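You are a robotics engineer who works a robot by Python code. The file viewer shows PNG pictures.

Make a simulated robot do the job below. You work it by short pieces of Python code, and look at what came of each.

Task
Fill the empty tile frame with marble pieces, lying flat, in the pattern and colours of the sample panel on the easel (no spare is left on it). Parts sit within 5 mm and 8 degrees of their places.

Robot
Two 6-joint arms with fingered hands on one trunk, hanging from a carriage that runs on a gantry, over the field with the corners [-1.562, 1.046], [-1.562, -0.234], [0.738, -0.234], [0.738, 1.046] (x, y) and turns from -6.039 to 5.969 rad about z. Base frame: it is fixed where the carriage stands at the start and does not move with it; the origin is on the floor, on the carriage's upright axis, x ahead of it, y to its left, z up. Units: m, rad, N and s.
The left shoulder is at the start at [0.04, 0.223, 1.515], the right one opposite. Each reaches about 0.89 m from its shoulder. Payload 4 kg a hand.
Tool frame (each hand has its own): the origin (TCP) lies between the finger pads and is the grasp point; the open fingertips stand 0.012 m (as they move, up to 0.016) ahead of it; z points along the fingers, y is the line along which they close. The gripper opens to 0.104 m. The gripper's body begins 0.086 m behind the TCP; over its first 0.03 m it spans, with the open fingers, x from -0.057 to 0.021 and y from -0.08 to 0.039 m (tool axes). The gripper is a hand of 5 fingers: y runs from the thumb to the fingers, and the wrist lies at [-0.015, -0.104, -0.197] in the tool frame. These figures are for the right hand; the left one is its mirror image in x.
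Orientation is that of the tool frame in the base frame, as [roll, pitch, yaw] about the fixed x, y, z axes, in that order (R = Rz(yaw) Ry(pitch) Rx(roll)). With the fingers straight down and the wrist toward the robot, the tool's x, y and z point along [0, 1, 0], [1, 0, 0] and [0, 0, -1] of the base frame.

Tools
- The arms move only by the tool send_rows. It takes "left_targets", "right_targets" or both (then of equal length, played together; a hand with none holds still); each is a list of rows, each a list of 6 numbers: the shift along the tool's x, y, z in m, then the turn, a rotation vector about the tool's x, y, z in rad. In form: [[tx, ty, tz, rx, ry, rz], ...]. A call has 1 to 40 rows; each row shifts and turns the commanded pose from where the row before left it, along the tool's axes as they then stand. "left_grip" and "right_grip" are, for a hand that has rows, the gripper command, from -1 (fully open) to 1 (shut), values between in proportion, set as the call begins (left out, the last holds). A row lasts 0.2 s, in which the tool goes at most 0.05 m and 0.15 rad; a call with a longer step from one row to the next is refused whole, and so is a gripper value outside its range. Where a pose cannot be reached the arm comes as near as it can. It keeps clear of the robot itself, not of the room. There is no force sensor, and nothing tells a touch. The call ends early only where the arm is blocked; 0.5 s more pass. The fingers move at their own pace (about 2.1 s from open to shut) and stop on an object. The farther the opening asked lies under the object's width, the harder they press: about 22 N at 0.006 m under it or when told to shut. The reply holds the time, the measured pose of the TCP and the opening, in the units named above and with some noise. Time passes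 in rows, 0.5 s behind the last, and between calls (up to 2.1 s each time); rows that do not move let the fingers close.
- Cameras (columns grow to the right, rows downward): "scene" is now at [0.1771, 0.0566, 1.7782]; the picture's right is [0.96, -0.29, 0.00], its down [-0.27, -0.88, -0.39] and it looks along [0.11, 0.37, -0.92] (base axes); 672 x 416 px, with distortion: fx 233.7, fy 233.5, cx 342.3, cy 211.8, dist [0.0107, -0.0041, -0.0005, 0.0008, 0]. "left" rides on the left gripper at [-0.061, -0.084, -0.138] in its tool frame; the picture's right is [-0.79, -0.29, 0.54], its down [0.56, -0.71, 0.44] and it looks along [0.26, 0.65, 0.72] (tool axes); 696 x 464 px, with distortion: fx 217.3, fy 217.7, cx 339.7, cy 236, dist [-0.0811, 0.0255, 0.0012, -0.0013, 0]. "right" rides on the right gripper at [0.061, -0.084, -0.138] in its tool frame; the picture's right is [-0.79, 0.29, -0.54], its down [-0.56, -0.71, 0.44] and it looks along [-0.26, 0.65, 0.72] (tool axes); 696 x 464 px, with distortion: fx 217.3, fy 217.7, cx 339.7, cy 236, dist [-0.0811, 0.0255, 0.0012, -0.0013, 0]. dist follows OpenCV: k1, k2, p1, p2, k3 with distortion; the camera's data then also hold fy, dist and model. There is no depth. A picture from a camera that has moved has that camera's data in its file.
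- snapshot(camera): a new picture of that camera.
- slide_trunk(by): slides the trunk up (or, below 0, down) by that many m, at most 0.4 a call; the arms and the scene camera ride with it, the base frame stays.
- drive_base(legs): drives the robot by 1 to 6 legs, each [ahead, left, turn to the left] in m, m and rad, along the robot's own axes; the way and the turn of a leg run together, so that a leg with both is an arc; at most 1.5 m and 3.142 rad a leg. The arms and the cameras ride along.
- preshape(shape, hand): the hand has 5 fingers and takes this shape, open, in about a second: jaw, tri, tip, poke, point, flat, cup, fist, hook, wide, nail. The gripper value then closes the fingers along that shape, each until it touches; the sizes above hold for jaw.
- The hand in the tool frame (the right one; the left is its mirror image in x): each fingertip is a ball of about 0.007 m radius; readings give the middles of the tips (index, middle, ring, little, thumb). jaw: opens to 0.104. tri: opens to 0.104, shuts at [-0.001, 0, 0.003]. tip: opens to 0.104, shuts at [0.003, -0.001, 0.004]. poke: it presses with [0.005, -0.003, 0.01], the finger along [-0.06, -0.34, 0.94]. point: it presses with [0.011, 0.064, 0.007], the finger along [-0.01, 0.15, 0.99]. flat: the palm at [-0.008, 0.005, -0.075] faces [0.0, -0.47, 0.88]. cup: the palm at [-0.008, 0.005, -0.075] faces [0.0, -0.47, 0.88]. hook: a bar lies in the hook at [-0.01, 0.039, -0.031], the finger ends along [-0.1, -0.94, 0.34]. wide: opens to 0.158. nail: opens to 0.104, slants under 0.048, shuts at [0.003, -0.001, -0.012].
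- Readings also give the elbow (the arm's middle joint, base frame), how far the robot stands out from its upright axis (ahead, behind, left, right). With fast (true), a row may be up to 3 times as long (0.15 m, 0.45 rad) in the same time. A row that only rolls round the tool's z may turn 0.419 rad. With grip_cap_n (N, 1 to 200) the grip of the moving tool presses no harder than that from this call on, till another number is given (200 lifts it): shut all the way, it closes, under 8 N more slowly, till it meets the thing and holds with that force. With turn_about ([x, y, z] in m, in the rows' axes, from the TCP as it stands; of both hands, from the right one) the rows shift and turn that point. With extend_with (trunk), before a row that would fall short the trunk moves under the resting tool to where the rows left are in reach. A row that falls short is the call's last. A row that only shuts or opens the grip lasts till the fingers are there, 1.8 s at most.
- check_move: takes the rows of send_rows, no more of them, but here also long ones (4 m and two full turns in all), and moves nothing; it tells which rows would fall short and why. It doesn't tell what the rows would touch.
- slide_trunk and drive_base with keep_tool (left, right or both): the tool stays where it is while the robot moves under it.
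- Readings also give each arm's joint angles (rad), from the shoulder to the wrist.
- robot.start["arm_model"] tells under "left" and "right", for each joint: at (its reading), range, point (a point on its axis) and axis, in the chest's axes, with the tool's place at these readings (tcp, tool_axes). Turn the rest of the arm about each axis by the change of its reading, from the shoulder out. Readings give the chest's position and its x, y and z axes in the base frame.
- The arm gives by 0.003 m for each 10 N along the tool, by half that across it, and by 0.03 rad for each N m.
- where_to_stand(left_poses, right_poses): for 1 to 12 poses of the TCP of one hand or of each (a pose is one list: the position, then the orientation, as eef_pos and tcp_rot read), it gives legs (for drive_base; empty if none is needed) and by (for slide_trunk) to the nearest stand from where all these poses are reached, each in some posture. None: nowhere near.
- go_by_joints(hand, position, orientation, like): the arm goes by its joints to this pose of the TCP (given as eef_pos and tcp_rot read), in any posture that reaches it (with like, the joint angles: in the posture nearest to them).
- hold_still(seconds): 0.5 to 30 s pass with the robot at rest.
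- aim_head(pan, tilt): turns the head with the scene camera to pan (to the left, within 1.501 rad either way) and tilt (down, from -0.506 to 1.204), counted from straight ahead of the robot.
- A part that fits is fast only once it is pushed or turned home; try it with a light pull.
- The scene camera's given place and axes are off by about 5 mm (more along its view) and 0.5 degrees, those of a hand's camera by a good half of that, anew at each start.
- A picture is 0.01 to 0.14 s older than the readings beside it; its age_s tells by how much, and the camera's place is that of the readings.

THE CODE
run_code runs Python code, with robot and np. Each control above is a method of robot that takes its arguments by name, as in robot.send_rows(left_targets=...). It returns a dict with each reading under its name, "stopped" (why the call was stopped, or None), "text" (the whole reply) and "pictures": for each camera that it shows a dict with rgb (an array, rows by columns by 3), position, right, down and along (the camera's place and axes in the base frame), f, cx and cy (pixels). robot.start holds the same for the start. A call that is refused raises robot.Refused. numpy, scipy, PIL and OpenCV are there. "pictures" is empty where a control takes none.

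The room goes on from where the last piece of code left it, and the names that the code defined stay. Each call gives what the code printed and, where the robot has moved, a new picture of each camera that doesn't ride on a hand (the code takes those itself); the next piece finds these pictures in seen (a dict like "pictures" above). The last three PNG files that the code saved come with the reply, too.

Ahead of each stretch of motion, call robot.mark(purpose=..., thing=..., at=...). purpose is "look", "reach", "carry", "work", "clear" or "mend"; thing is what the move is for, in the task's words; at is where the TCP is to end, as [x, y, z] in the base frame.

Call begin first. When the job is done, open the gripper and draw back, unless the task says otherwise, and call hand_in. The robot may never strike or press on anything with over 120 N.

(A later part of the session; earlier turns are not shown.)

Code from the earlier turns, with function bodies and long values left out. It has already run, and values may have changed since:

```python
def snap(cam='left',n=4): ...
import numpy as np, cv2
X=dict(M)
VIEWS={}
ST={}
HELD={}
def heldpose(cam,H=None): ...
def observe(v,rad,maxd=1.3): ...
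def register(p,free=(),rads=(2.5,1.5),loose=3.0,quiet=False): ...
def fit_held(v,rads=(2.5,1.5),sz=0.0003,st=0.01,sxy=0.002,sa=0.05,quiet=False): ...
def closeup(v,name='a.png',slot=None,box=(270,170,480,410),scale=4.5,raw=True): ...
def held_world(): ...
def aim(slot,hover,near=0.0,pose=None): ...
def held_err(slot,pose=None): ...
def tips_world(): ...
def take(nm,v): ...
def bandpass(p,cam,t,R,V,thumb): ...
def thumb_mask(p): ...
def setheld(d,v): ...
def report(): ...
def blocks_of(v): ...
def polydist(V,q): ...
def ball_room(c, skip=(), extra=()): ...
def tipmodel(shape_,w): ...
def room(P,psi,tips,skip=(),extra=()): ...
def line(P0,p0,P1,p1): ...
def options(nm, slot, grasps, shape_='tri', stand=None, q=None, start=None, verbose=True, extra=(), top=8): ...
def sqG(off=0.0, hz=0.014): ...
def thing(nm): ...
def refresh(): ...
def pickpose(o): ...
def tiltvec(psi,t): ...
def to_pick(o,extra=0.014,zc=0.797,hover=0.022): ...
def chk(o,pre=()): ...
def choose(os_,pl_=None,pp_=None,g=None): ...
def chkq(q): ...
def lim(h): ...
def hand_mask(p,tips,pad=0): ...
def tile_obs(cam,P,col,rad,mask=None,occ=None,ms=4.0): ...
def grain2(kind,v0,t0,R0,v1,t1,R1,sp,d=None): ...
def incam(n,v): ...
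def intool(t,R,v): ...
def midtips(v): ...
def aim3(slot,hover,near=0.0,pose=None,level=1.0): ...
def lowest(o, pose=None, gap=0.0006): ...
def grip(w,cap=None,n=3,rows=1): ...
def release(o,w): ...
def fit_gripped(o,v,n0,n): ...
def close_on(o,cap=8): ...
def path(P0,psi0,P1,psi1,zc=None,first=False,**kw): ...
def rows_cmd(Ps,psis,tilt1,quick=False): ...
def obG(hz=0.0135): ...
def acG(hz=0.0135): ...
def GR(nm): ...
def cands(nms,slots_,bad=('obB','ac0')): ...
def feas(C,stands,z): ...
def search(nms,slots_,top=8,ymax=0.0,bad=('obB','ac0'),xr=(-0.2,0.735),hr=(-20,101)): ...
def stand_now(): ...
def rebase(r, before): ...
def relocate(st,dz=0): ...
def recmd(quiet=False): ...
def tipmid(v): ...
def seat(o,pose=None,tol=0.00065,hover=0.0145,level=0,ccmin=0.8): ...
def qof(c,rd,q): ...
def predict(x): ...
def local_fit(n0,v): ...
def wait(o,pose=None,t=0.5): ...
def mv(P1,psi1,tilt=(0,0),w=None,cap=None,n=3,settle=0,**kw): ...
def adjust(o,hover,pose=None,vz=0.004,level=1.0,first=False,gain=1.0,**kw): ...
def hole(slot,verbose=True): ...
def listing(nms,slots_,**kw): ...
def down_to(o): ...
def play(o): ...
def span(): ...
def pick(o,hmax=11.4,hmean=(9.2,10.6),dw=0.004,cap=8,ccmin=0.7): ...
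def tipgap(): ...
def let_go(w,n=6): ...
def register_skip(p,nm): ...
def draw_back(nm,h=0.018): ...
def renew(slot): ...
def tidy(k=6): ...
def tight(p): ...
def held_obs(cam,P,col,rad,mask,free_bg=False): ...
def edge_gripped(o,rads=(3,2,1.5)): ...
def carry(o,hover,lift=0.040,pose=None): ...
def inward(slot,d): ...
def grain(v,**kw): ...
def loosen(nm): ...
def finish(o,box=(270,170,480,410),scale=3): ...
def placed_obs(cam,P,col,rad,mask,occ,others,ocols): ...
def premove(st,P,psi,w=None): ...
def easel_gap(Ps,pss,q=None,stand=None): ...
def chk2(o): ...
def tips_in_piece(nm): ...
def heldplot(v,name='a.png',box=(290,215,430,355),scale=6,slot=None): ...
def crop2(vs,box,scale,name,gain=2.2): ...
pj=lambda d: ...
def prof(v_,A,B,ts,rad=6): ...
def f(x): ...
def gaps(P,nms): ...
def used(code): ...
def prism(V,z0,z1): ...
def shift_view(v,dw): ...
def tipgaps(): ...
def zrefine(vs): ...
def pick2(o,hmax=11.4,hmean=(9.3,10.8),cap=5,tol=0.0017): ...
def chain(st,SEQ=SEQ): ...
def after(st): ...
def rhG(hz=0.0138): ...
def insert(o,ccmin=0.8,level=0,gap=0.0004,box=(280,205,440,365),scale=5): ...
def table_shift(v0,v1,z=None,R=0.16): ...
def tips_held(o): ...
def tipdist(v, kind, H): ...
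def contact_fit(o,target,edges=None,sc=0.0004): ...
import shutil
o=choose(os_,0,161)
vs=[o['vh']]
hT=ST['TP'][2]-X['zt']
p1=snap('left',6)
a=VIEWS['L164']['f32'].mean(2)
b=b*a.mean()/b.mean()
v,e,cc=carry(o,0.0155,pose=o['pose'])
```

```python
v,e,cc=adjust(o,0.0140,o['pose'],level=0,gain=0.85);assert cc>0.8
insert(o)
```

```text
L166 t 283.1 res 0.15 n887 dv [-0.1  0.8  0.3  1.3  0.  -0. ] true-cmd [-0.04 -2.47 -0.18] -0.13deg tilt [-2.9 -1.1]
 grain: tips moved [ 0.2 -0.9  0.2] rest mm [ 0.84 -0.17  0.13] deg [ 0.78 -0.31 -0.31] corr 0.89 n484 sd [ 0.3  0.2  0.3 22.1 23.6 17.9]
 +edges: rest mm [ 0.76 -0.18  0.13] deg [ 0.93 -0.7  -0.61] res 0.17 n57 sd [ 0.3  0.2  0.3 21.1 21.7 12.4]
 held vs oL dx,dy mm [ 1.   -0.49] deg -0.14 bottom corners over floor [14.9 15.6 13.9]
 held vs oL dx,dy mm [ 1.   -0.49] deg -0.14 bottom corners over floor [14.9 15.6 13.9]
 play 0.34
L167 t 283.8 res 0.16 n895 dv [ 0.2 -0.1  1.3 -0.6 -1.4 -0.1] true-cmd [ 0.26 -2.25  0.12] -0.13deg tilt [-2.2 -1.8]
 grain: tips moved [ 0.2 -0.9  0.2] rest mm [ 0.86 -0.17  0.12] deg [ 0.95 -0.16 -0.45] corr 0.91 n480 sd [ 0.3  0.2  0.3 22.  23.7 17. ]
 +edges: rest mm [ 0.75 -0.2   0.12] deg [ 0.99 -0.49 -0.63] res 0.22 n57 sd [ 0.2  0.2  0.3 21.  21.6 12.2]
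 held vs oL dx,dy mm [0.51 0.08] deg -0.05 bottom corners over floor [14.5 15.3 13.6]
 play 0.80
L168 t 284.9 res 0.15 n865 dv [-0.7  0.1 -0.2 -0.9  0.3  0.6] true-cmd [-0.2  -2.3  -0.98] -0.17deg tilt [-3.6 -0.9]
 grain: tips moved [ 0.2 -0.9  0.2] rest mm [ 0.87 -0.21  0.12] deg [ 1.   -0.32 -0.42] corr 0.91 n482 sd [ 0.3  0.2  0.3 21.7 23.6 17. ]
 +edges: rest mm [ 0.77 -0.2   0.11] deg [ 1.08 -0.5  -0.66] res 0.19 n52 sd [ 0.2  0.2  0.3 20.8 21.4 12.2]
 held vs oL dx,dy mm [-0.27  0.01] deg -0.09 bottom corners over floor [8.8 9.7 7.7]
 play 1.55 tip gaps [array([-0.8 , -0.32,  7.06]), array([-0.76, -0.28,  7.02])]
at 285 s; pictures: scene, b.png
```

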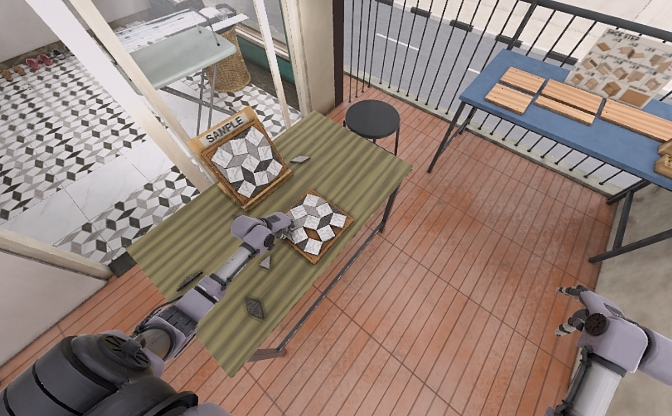

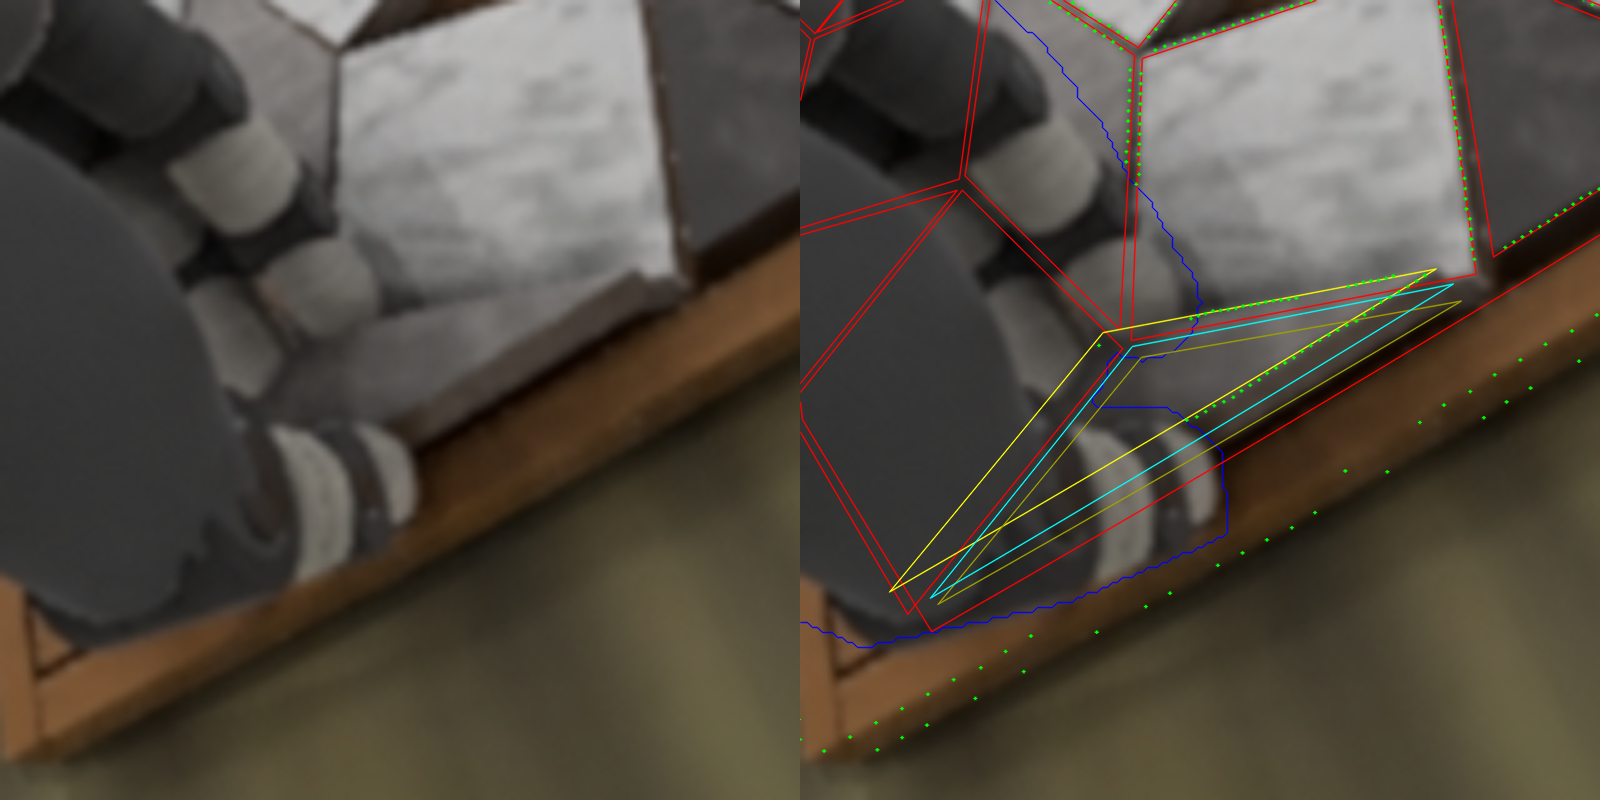

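```python
release(o,0.0235);closeup(ST['v'],'b.png',slot=o['slot'],box=(280,205,440,365),scale=5)
```

```text
L169 t 286.3 res 0.15 n910 dv [-0.5  0.3 -0.2 -1.3 -0.2  0.7] true-cmd [ 0.19 -2.17 -0.59] -0.16deg tilt [-2.7 -1. ]
 moved on release mm [-0.28  0.86] deg 0.97 corr 0.68 n485
 free fit: height mm 0.28 (1.86) tilt deg [ 1.1 -1.1] [3.2 4.4] corr 0.68
at 286 s; pictures: scene, b.png
```

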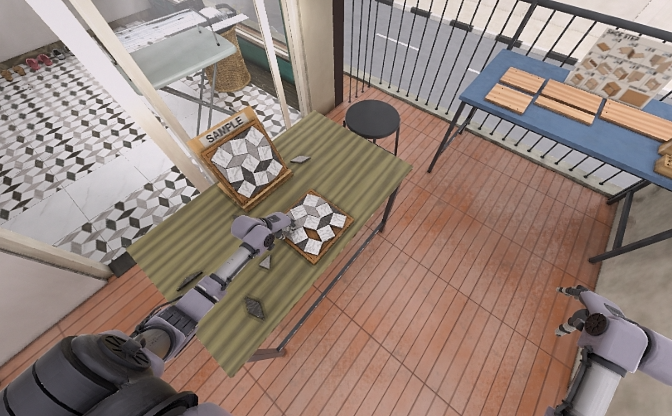

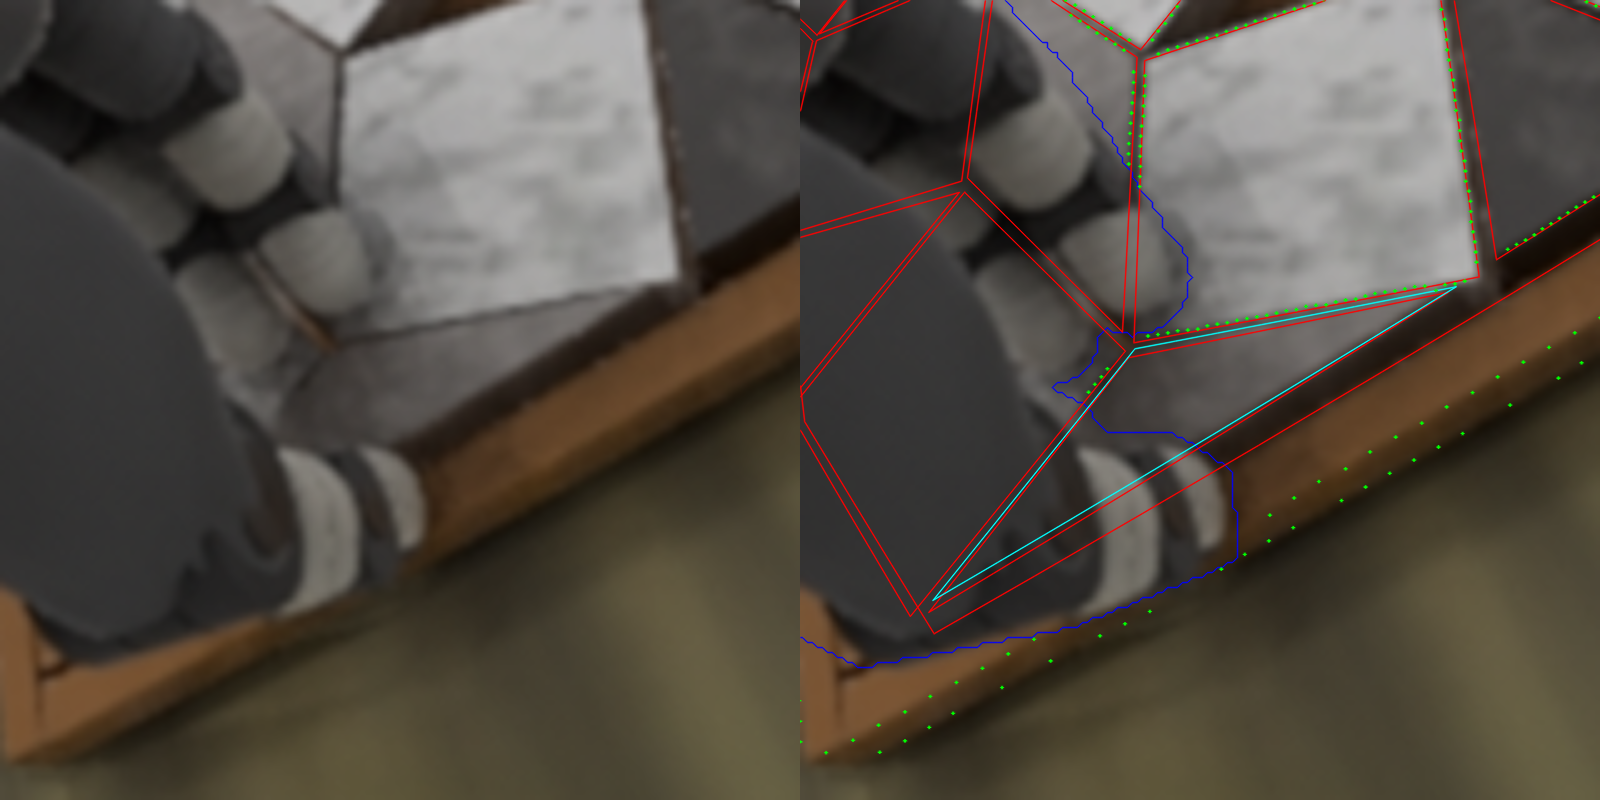

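```python
finish(o,box=(270,190,450,380),scale=4.4)
recmd()
os_=options('rd1','LL',rhG(0.0137),top=4)
```

```text
L170 t 287.5 res 0.17 n998 dv [-0.1 -0.2 -0.2 -0.8  1.2  1.3] true-cmd [ 0.22 -1.92 -1.41] -0.16deg tilt [-2.7 -1.1]
 since release mm [ 0.63 -0.3 ] deg -1.30 corr 0.54 n471
s11 A dx,dy mm [0.25 0.13] deg -0.29
s02 B dx,dy mm [-0.48  0.46] deg -0.13
s00 C dx,dy mm [ 0.4  -0.45] deg -0.33
s10 D dx,dy mm [-0.69 -0.23] deg -0.55
s21 G dx,dy mm [0.3  0.56] deg -0.05
s01 E dx,dy mm [-0.37  0.83] deg -0.54
s12 H dx,dy mm [0.18 0.3 ] deg -0.05
s20 F dx,dy mm [ 0.23 -0.51] deg -0.24
LR rd3 dx,dy mm [-1.75 -0.62] deg -1.66
aT ag2 dx,dy mm [-0.47 -0.5 ] deg -0.91
s22 I dx,dy mm [-0.15 -0.18] deg 0.01
oR od3 dx,dy mm [ 0.74 -0.54] deg -1.54
UR rg3 dx,dy mm [0.09 0.93] deg -0.70
aR ag3 dx,dy mm [1.12 0.68] deg 0.40
oT od2 dx,dy mm [0.28 0.03] deg -0.83
UL rg1 dx,dy mm [0.77 0.31] deg -0.91
aL ad1 dx,dy mm [ 0.7  -0.27] deg 0.36
oL og1 dx,dy mm [0.09 0.81] deg 0.68
 command frame shifted [ 0.  -0.2 -0.   0.1  0.1  0.2]
0 rd1 LL rh-112 pick -26 place -22 travel 5.6 margin 0.13 sv 0.062 step 0.16 ['209.6', 'rim', '0'] ['-7.0', 'D', '9.7']
1 rd1 LL rh-67 pick 19 place 23 travel 6.8 margin 0.15 sv 0.047 step 0.22 ['208.7', 'rim', '0'] ['-7.0', 'A', '9.7']
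2 rd1 LL rh67 pick 154 place -22 travel 13.9 margin 0.04 sv 0.109 step 0.30 ['209.9', 'rim', '0'] ['-7.0', 'D', '9.7']
at 288 s; pictures: scene, a.png
```

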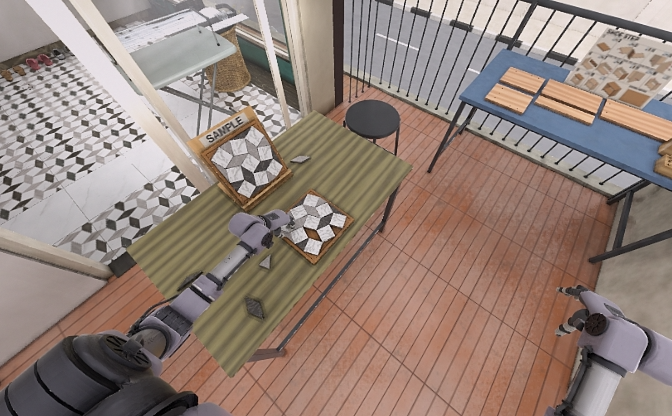

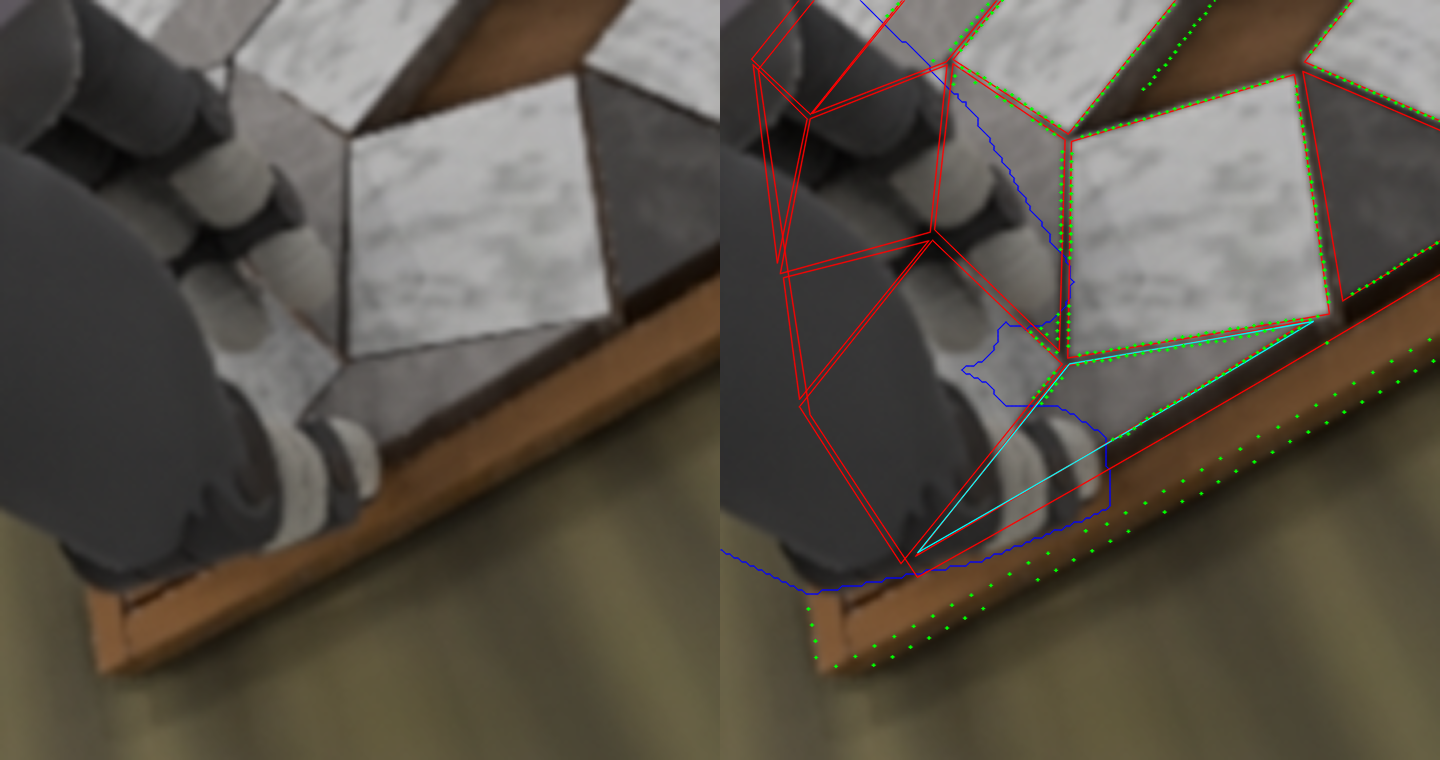

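```python
o=choose(os_,-22,-26);assert chk2(o)
v,ok=to_pick(o);o['vh']=v;print(ok);tips_in_piece(o['nm'])
closeup(v,'a.png',box=(250,150,500,410),scale=3.3)
```

```text
easel gap (np.float64(0.176), 10)
7 every row is in reach
L171 t 290.0 res 0.16 n86 dv [ 0.1  0.   0.3  0.6  0.  -0.3] true-cmd [-1.29 -0.57 -1.69] 0.06deg tilt [ 0.3 -3.8]
 piece vs map mm [-0.2  -0.06] deg -0.05 points 70 res 0.17
True
tips in piece frame mm (index, middle, thumb) [[-25.8, -25.2, 30.6], [-8.1, -32.6, 31.0], [9.1, 35.0, 30.7]]
at 290 s; pictures: scene, a.png
```

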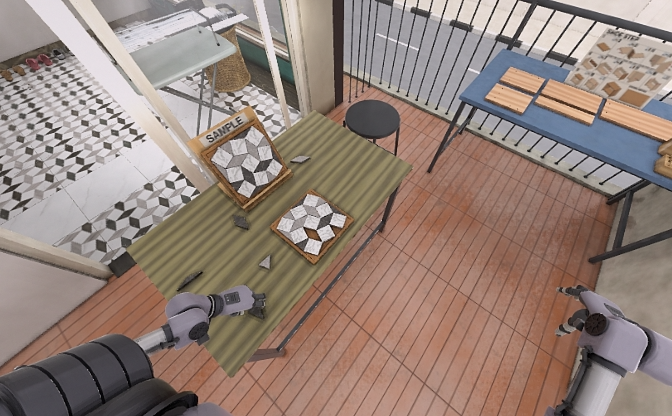

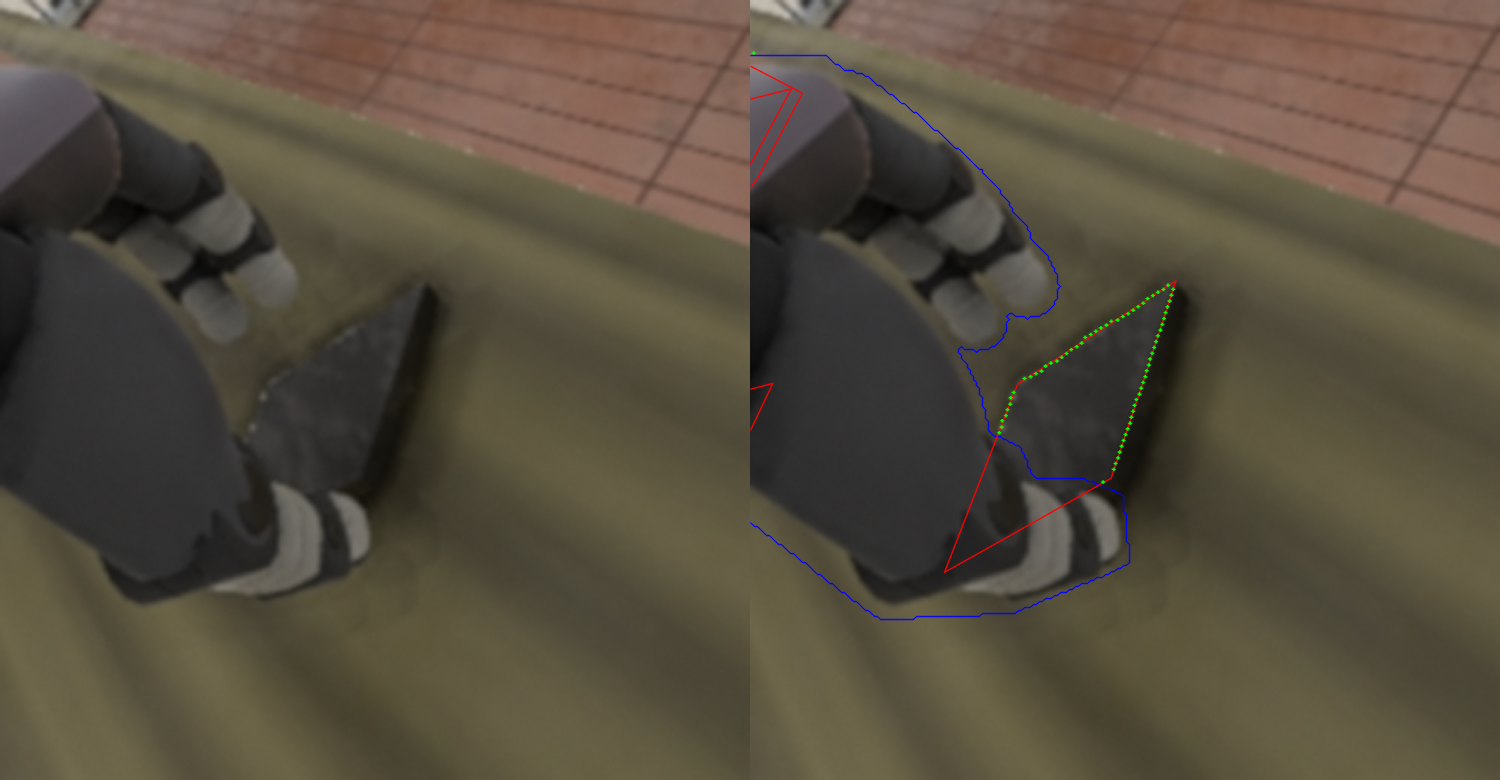

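```python
pick2(o,hmax=11.4,hmean=(9.3,10.9),cap=8);tips_held(o);print(np.round(tipdist(o['vg'],'rh',HELD)*1000,1))
```

```text
L172 t 291.3 res 0.12 n69 dv [-0.9  0.3  0.   0.   0.5  0.2] true-cmd [-1.04 -0.34 -1.07] -0.32deg tilt [ 0.4 -4.2]
 at grasp: error in tool axes mm [ 0.36 -0.01 -0.55] tips over base [10.8 11.2 10.8]
L171 L172 n 9871 corr mm/mrad [-0.64 -0.38  0.44 -1.46  0.85 -1.91] sd [0.14 0.14 0.35] rms 0.0043
 tips over table [11.  11.4 11.1]
L173 t 292.0 res 0.13 n72 dv [-0.1  1.4 -0.6  0.8  1.3 -0. ] true-cmd [-0.91  0.1   0.04] -0.19deg tilt [-0.3 -3.3]
 at grasp: error in tool axes mm [ 0.45 -0.06 -0.9 ] tips over base [11.1 11.5 11.2]
L171 L173 n 9955 corr mm/mrad [-0.37 -0.58 -0.03 -1.79  0.55 -3.17] sd [0.14 0.14 0.35] rms 0.0044
L172 L173 n 9409 corr mm/mrad [ 0.4  -0.13 -0.28 -0.75 -0.01 -0.87] sd [0.16 0.14 0.33] rms 0.0026
 tips over table [11.  11.4 11.1]
L174 t 293.9 res 0.11 n17 dv [-0.1  0.5 -0.5  0.4  1.4  1. ] true-cmd [-0.85 -0.79  0.24] -0.15deg tilt [-0.2 -3.7]
 w 0.0355 tips [[-0.0084, 0.0254, 0.0038], [0.0097, 0.0251, 0.0041], [0.0001, -0.0268, 0.0038]] over base [11.5 11.2 10.5]
 moved by grip (grain) mm [-0.09 -0.2 ] deg 1.02 corr 0.76 n1658 sd [0.08 0.14 5.8 ]
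L171 L174 n 11362 corr mm/mrad [-0.18  0.43 -0.01 -3.29  0.35 -2.79] sd [0.14 0.14 0.37] rms 0.0046
L172 L174 n 10816 corr mm/mrad [ 0.41  0.64 -0.28 -0.46 -0.07 -1.76] sd [0.16 0.14 0.32] rms 0.0032
L173 L174 n 10787 corr mm/mrad [-0.01  0.8  -0.1   0.13 -0.03 -0.88] sd [0.16 0.14 0.33] rms 0.0028
 tips over table [11.4 11.1 10.4]
 span less nominal -2.3
 moved by grip (edges) mm [ 0.11 -0.43] deg 0.46 res 0.16 n70 sd [0.17 0.22 5.4 ]
tips in piece frame [[-21.6, -18.6, 11.4], [-4.8, -25.4, 11.1], [6.5, 26.2, 10.4]]
[8.  7.9 3.8]
at 294 s; pictures: scene, a.png
```

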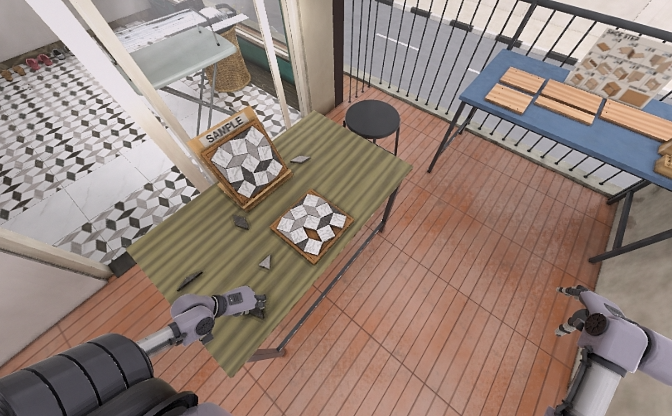

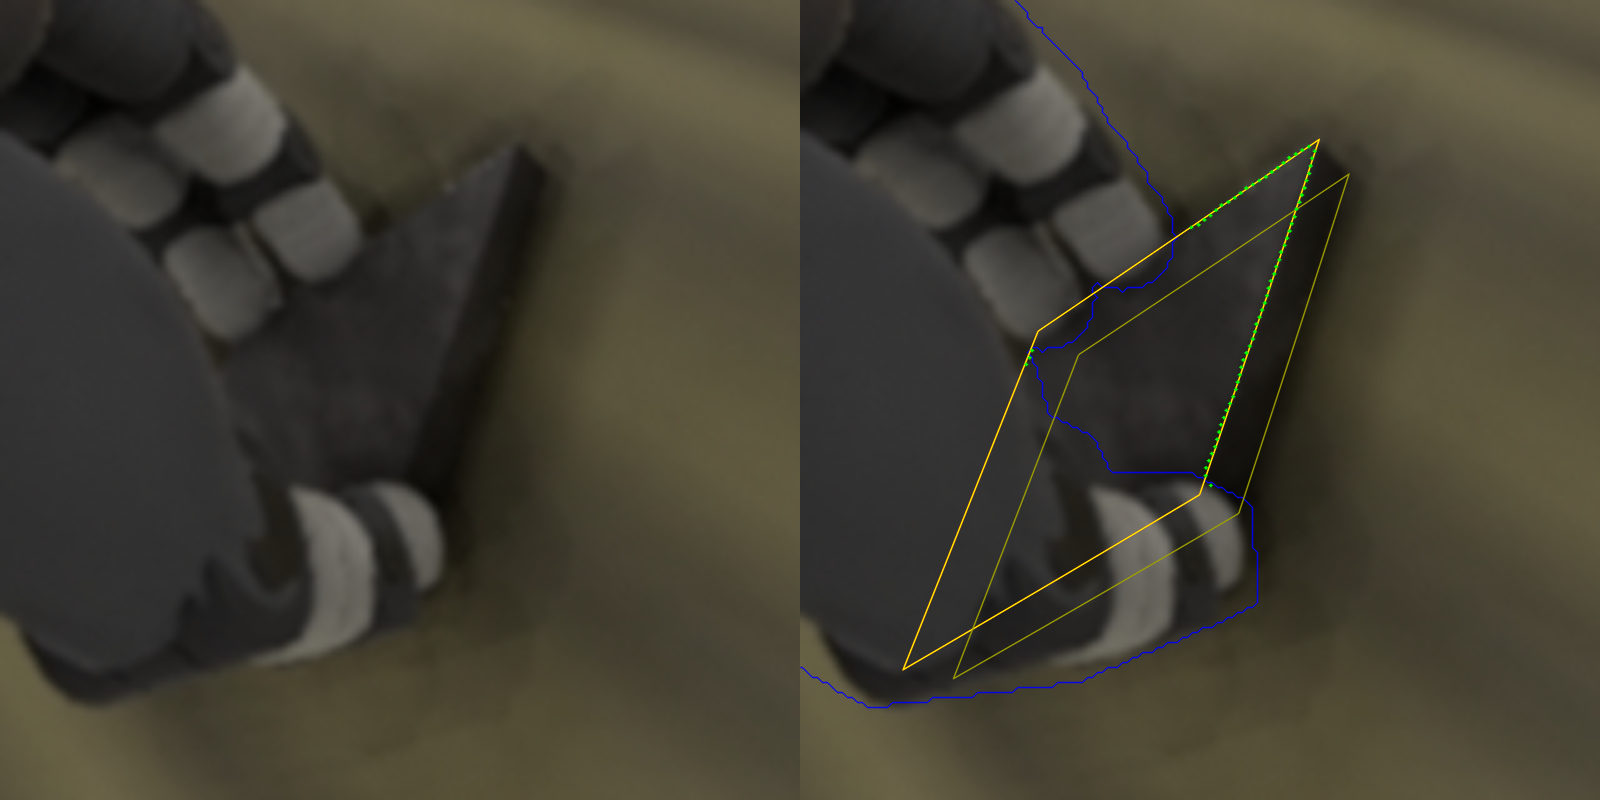

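```python
o['pose']=hole(o['slot'])[0]
v,e,cc=carry(o,0.0155,pose=o['pose']);print(play(o),cc)
closeup(v,'a.png',slot=o['slot'],box=(280,205,440,365),scale=5)
assert cc>0.85 and np.abs(e[:2]).max()<0.0035 and abs(e[2])<0.04
insert(o,gap=0.0006)
```

```text
LL ['E', 'C', 'D', 'A'] offset mm [-0.19  1.1 ] deg -0.26 play 1.68 mm
L175 t 296.9 res 0.17 n952 dv [ 0.1 -0.7 -0.3 -0.5  2.1  1.3] true-cmd [ 0.53 -0.36 -0.64] -0.14deg tilt [-2.3 -2. ]
 grain: tips moved [ 0.1 -0.3 -0. ] rest mm [ 0.   -0.12 -0.35] deg [1.13 0.16 0.29] corr 0.98 n1662 sd [0.  0.2 0.2 6.9 6.1 3.4]
 +edges: rest mm [ 0.01 -0.14 -0.37] deg [1.18 0.13 0.3 ] res 0.25 n63 sd [0.  0.2 0.2 6.4 5.9 3.4]
 held vs LL dx,dy mm [1.17 0.56] deg 0.31 bottom corners over floor [14.4 15.  14.5 14. ]
0.0004303047551896212 0.9826281704137783
 held vs LL dx,dy mm [1.17 0.56] deg 0.31 bottom corners over floor [14.4 15.  14.5 14. ]
 play 0.43
L176 t 297.9 res 0.18 n897 dv [ 0.4 -0.4 -0.4  0.4  0.6  0.8] true-cmd [ 0.92 -1.31 -1.05] 0.12deg tilt [-0.7  0.1]
 grain: tips moved [ 0.1 -0.3 -0. ] rest mm [ 0.01 -0.2  -0.49] deg [1.19 0.06 0.36] corr 0.98 n1665 sd [0.  0.2 0.3 7.5 6.7 3.8]
 +edges: rest mm [ 0.01 -0.22 -0.51] deg [1.18 0.01 0.37] res 0.21 n62 sd [0.  0.2 0.3 6.8 6.3 3.7]
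 held vs LL dx,dy mm [ 0.76 -0.76] deg 0.42 bottom corners over floor [13.8 14.1 13.5 13.2]
 play 0.50
L177 t 299.1 res 0.18 n922 dv [-0.1 -0.6  0.2  0.5  1.7  1. ] true-cmd [ 0.1  -1.61 -0.8 ] -0.12deg tilt [-0.1 -0.4]
 grain: tips moved [ 0.2 -0.1  0.1] rest mm [-0.14 -0.23 -0.55] deg [1.13 0.41 0.4 ] corr 0.98 n1666 sd [0.  0.2 0.3 7.1 6.2 3.6]
 +edges: rest mm [-0.13 -0.25 -0.57] deg [1.3  0.38 0.4 ] res 0.28 n70 sd [0.  0.2 0.3 6.7 6.  3.6]
 held vs LL dx,dy mm [-0.42 -0.77] deg -0.07 bottom corners over floor [ 9.3 10.   9.6  9. ]
 play 0.95 tip gaps [array([2.51, 1.88, 1.56]), array([2.56, 1.94, 1.51])]
at 299 s; pictures: scene, a.png, b.png
```

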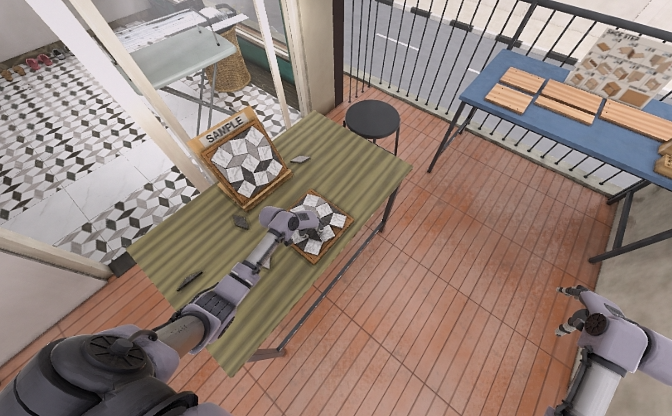

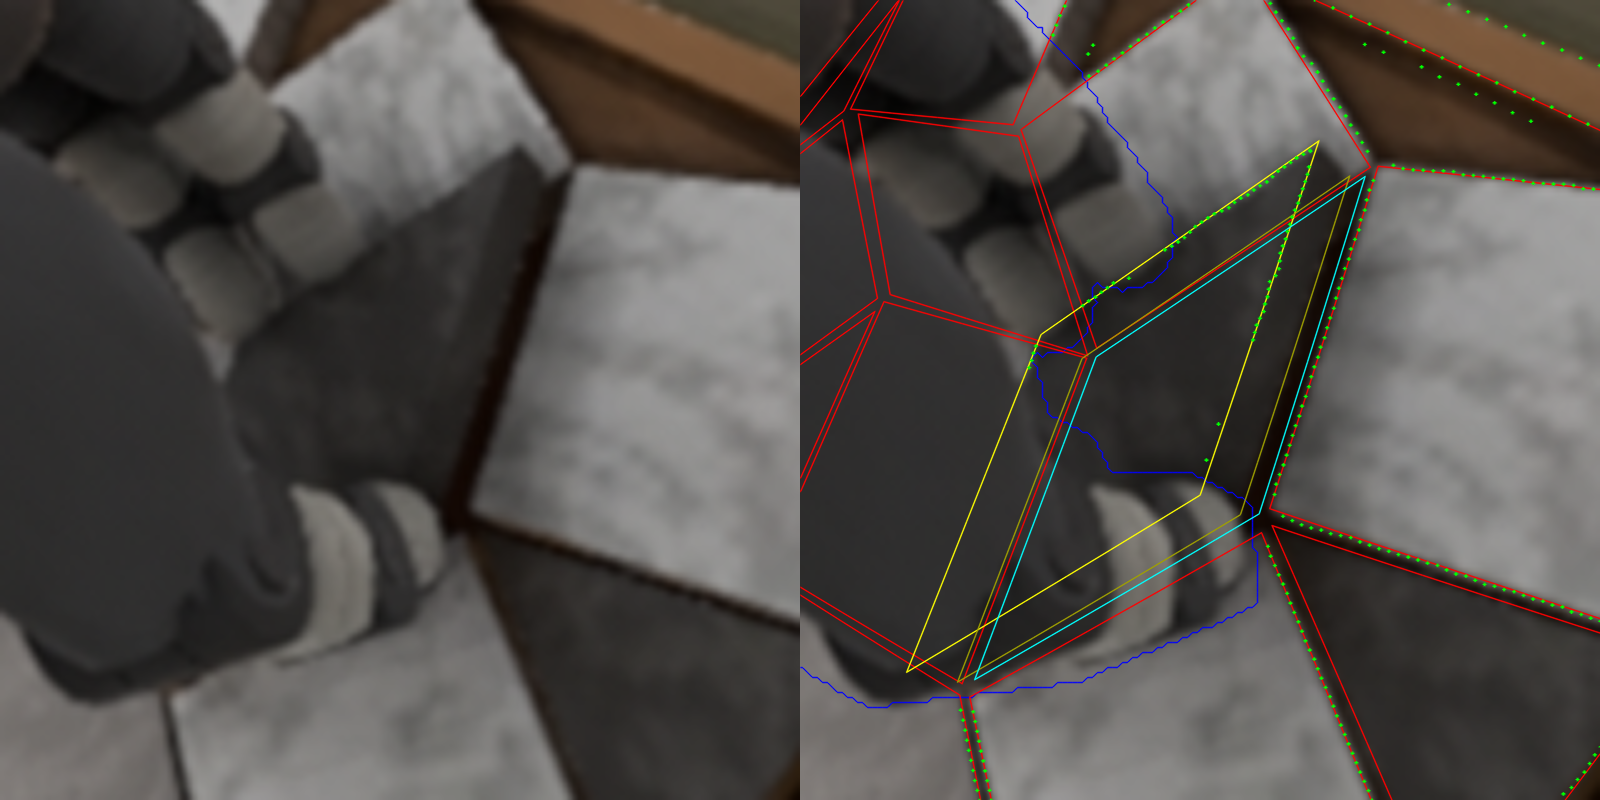

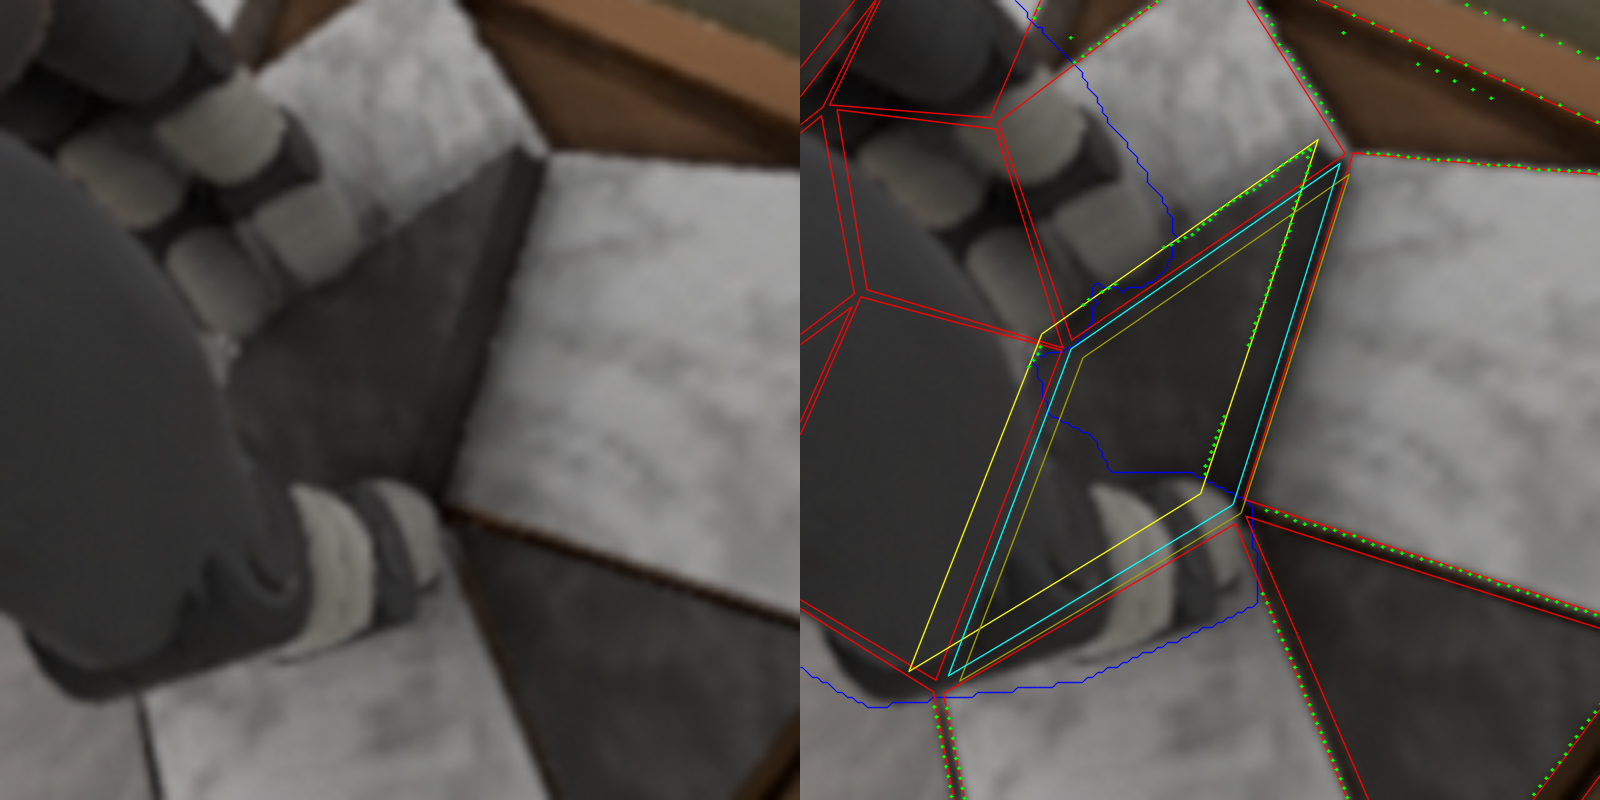

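```python
release(o,0.0455);closeup(ST['v'],'b.png',slot=o['slot'],box=(280,205,440,365),scale=5)
```

```text
L178 t 300.4 res 0.18 n992 dv [-0.3 -0.5  0.2  0.3  1.8  1.3] true-cmd [-0.04 -1.34 -0.61] -0.10deg tilt [-0.3 -0.3]
 moved on release mm [0.37 0.16] deg -1.17 corr 0.84 n1689
 free fit: height mm -0.98 (0.82) tilt deg [2.2 1.5] [1.3 0.9] corr 0.84
at 300 s; pictures: scene, b.png
```

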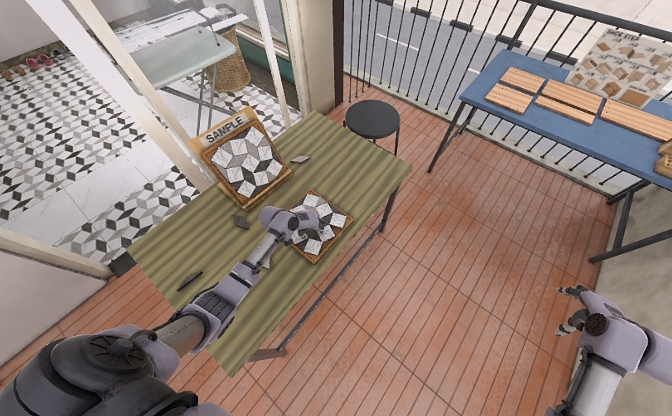

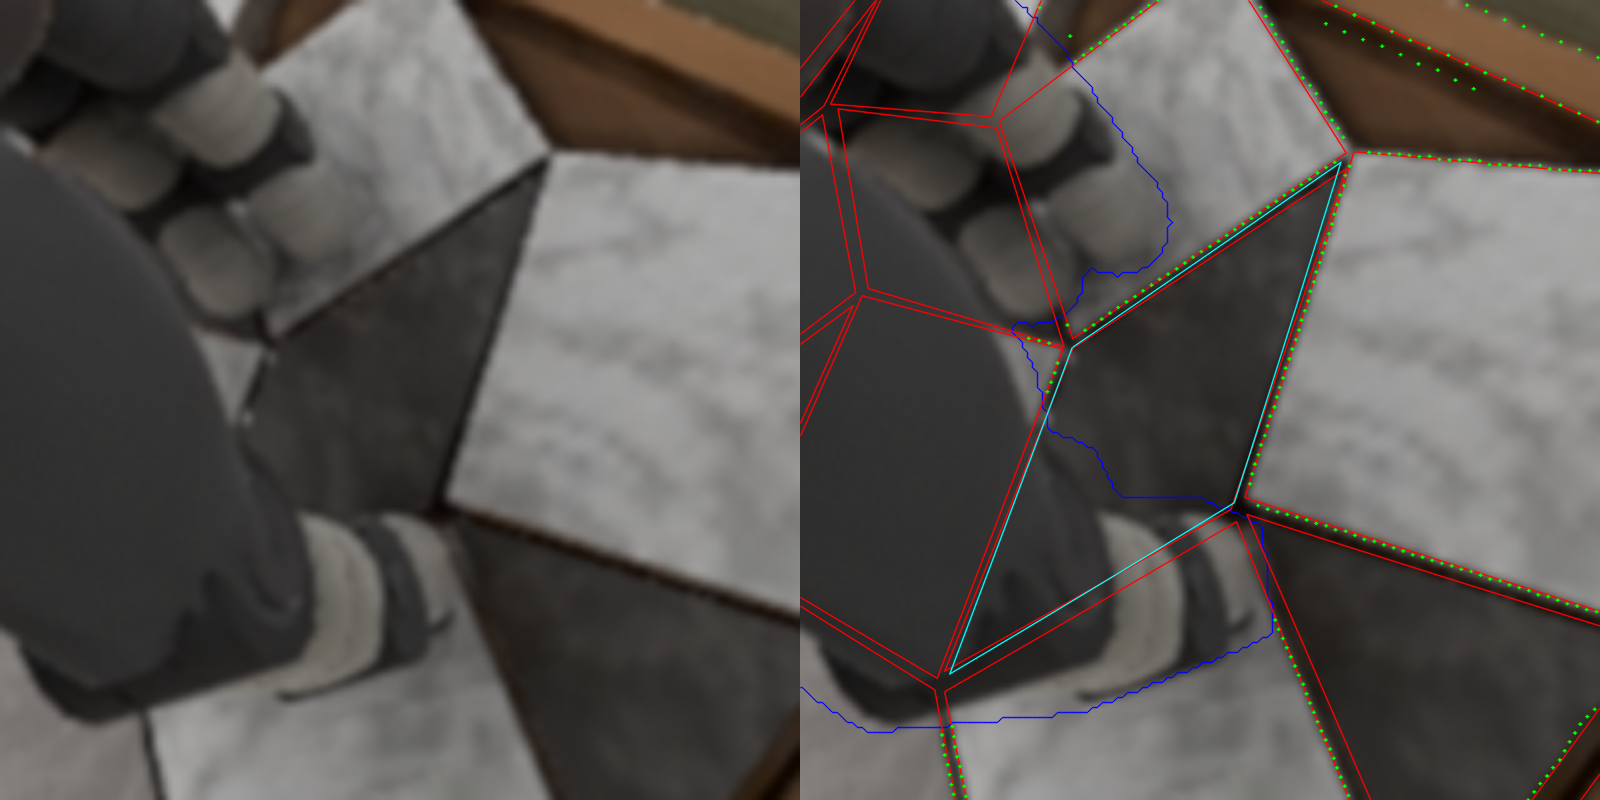

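```python
finish(o,box=(270,190,450,380),scale=4.4);shutil.copy('a.png','b.png')
recmd()
os_=options('ag1','aB',acG(0.0137),top=3);o=choose(os_,-34,-104);assert chk2(o)
v,ok=to_pick(o);o['vh']=v;print(ok);tips_in_piece(o['nm'])
closeup(v,'a.png',box=(250,150,500,410),scale=3.3)
```

```text
L179 t 301.4 res 0.15 n920 dv [-0.4 -0.2  1.   0.2  0.3  0.8] true-cmd [-0.17 -1.68 -2.16] -0.10deg tilt [-0.3  0.9]
 since release mm [ 0.19 -0.13] deg -0.18 corr 0.85 n1754
s11 A dx,dy mm [0.26 0.01] deg -0.26
s02 B dx,dy mm [-0.49  0.35] deg -0.28
s00 C dx,dy mm [ 0.28 -0.38] deg -0.27
s10 D dx,dy mm [-0.61 -0.22] deg -0.66
s21 G dx,dy mm [0.3  0.56] deg -0.05
s01 E dx,dy mm [-0.54  0.96] deg -0.40
s12 H dx,dy mm [0.16 0.3 ] deg -0.06
s20 F dx,dy mm [ 0.22 -0.51] deg -0.24
LR rd3 dx,dy mm [-1.75 -0.62] deg -1.66
aT ag2 dx,dy mm [-0.43 -0.5 ] deg -0.92
s22 I dx,dy mm [-0.15 -0.17] deg 0.01
oR od3 dx,dy mm [ 0.74 -0.54] deg -1.54
UR rg3 dx,dy mm [0.1  0.92] deg -0.73
aR ag3 dx,dy mm [1.12 0.7 ] deg 0.40
oT od2 dx,dy mm [0.29 0.04] deg -0.90
UL rg1 dx,dy mm [0.57 0.32] deg -1.02
aL ad1 dx,dy mm [ 0.86 -0.27] deg 0.43
oL og1 dx,dy mm [0.11 0.51] deg 0.61
LL rd1 dx,dy mm [-0.23  0.5 ] deg -1.50
 command frame shifted [-0.  -0.1 -0.1  0.1 -0.1  0. ]
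0 ag1 aB ac2 pick -104 place -34 travel 6.5 margin 0.29 sv 0.089 step 0.19 ['102.2', 'rim', '0'] ['-7.0', 'F', '9.7']
1 ag1 aB ac0 pick 20 place 90 travel 9.1 margin 0.00 sv 0.052 step 0.33 ['67.6', 'rim', '0'] ['-7.0', 'F', '9.7']
easel gap (np.float64(0.152), 5)
14 every row is in reach
L180 t 304.8 res 0.15 n524 dv [-1.4 -0.5  0.3 -1.5 -1.2  0.5] true-cmd [ 0.8 -0.6 -0.9] 0.05deg tilt [ 3.  -3.9]
 piece vs map mm [0.14 0.29] deg -0.20 points 49 res 0.10
True
tips in piece frame mm (index, middle, thumb) [[-27.6, -21.7, 30.9], [-12.8, -32.5, 32.0], [13.2, 23.8, 31.6]]
at 305 s; pictures: scene, b.png, a.png
```

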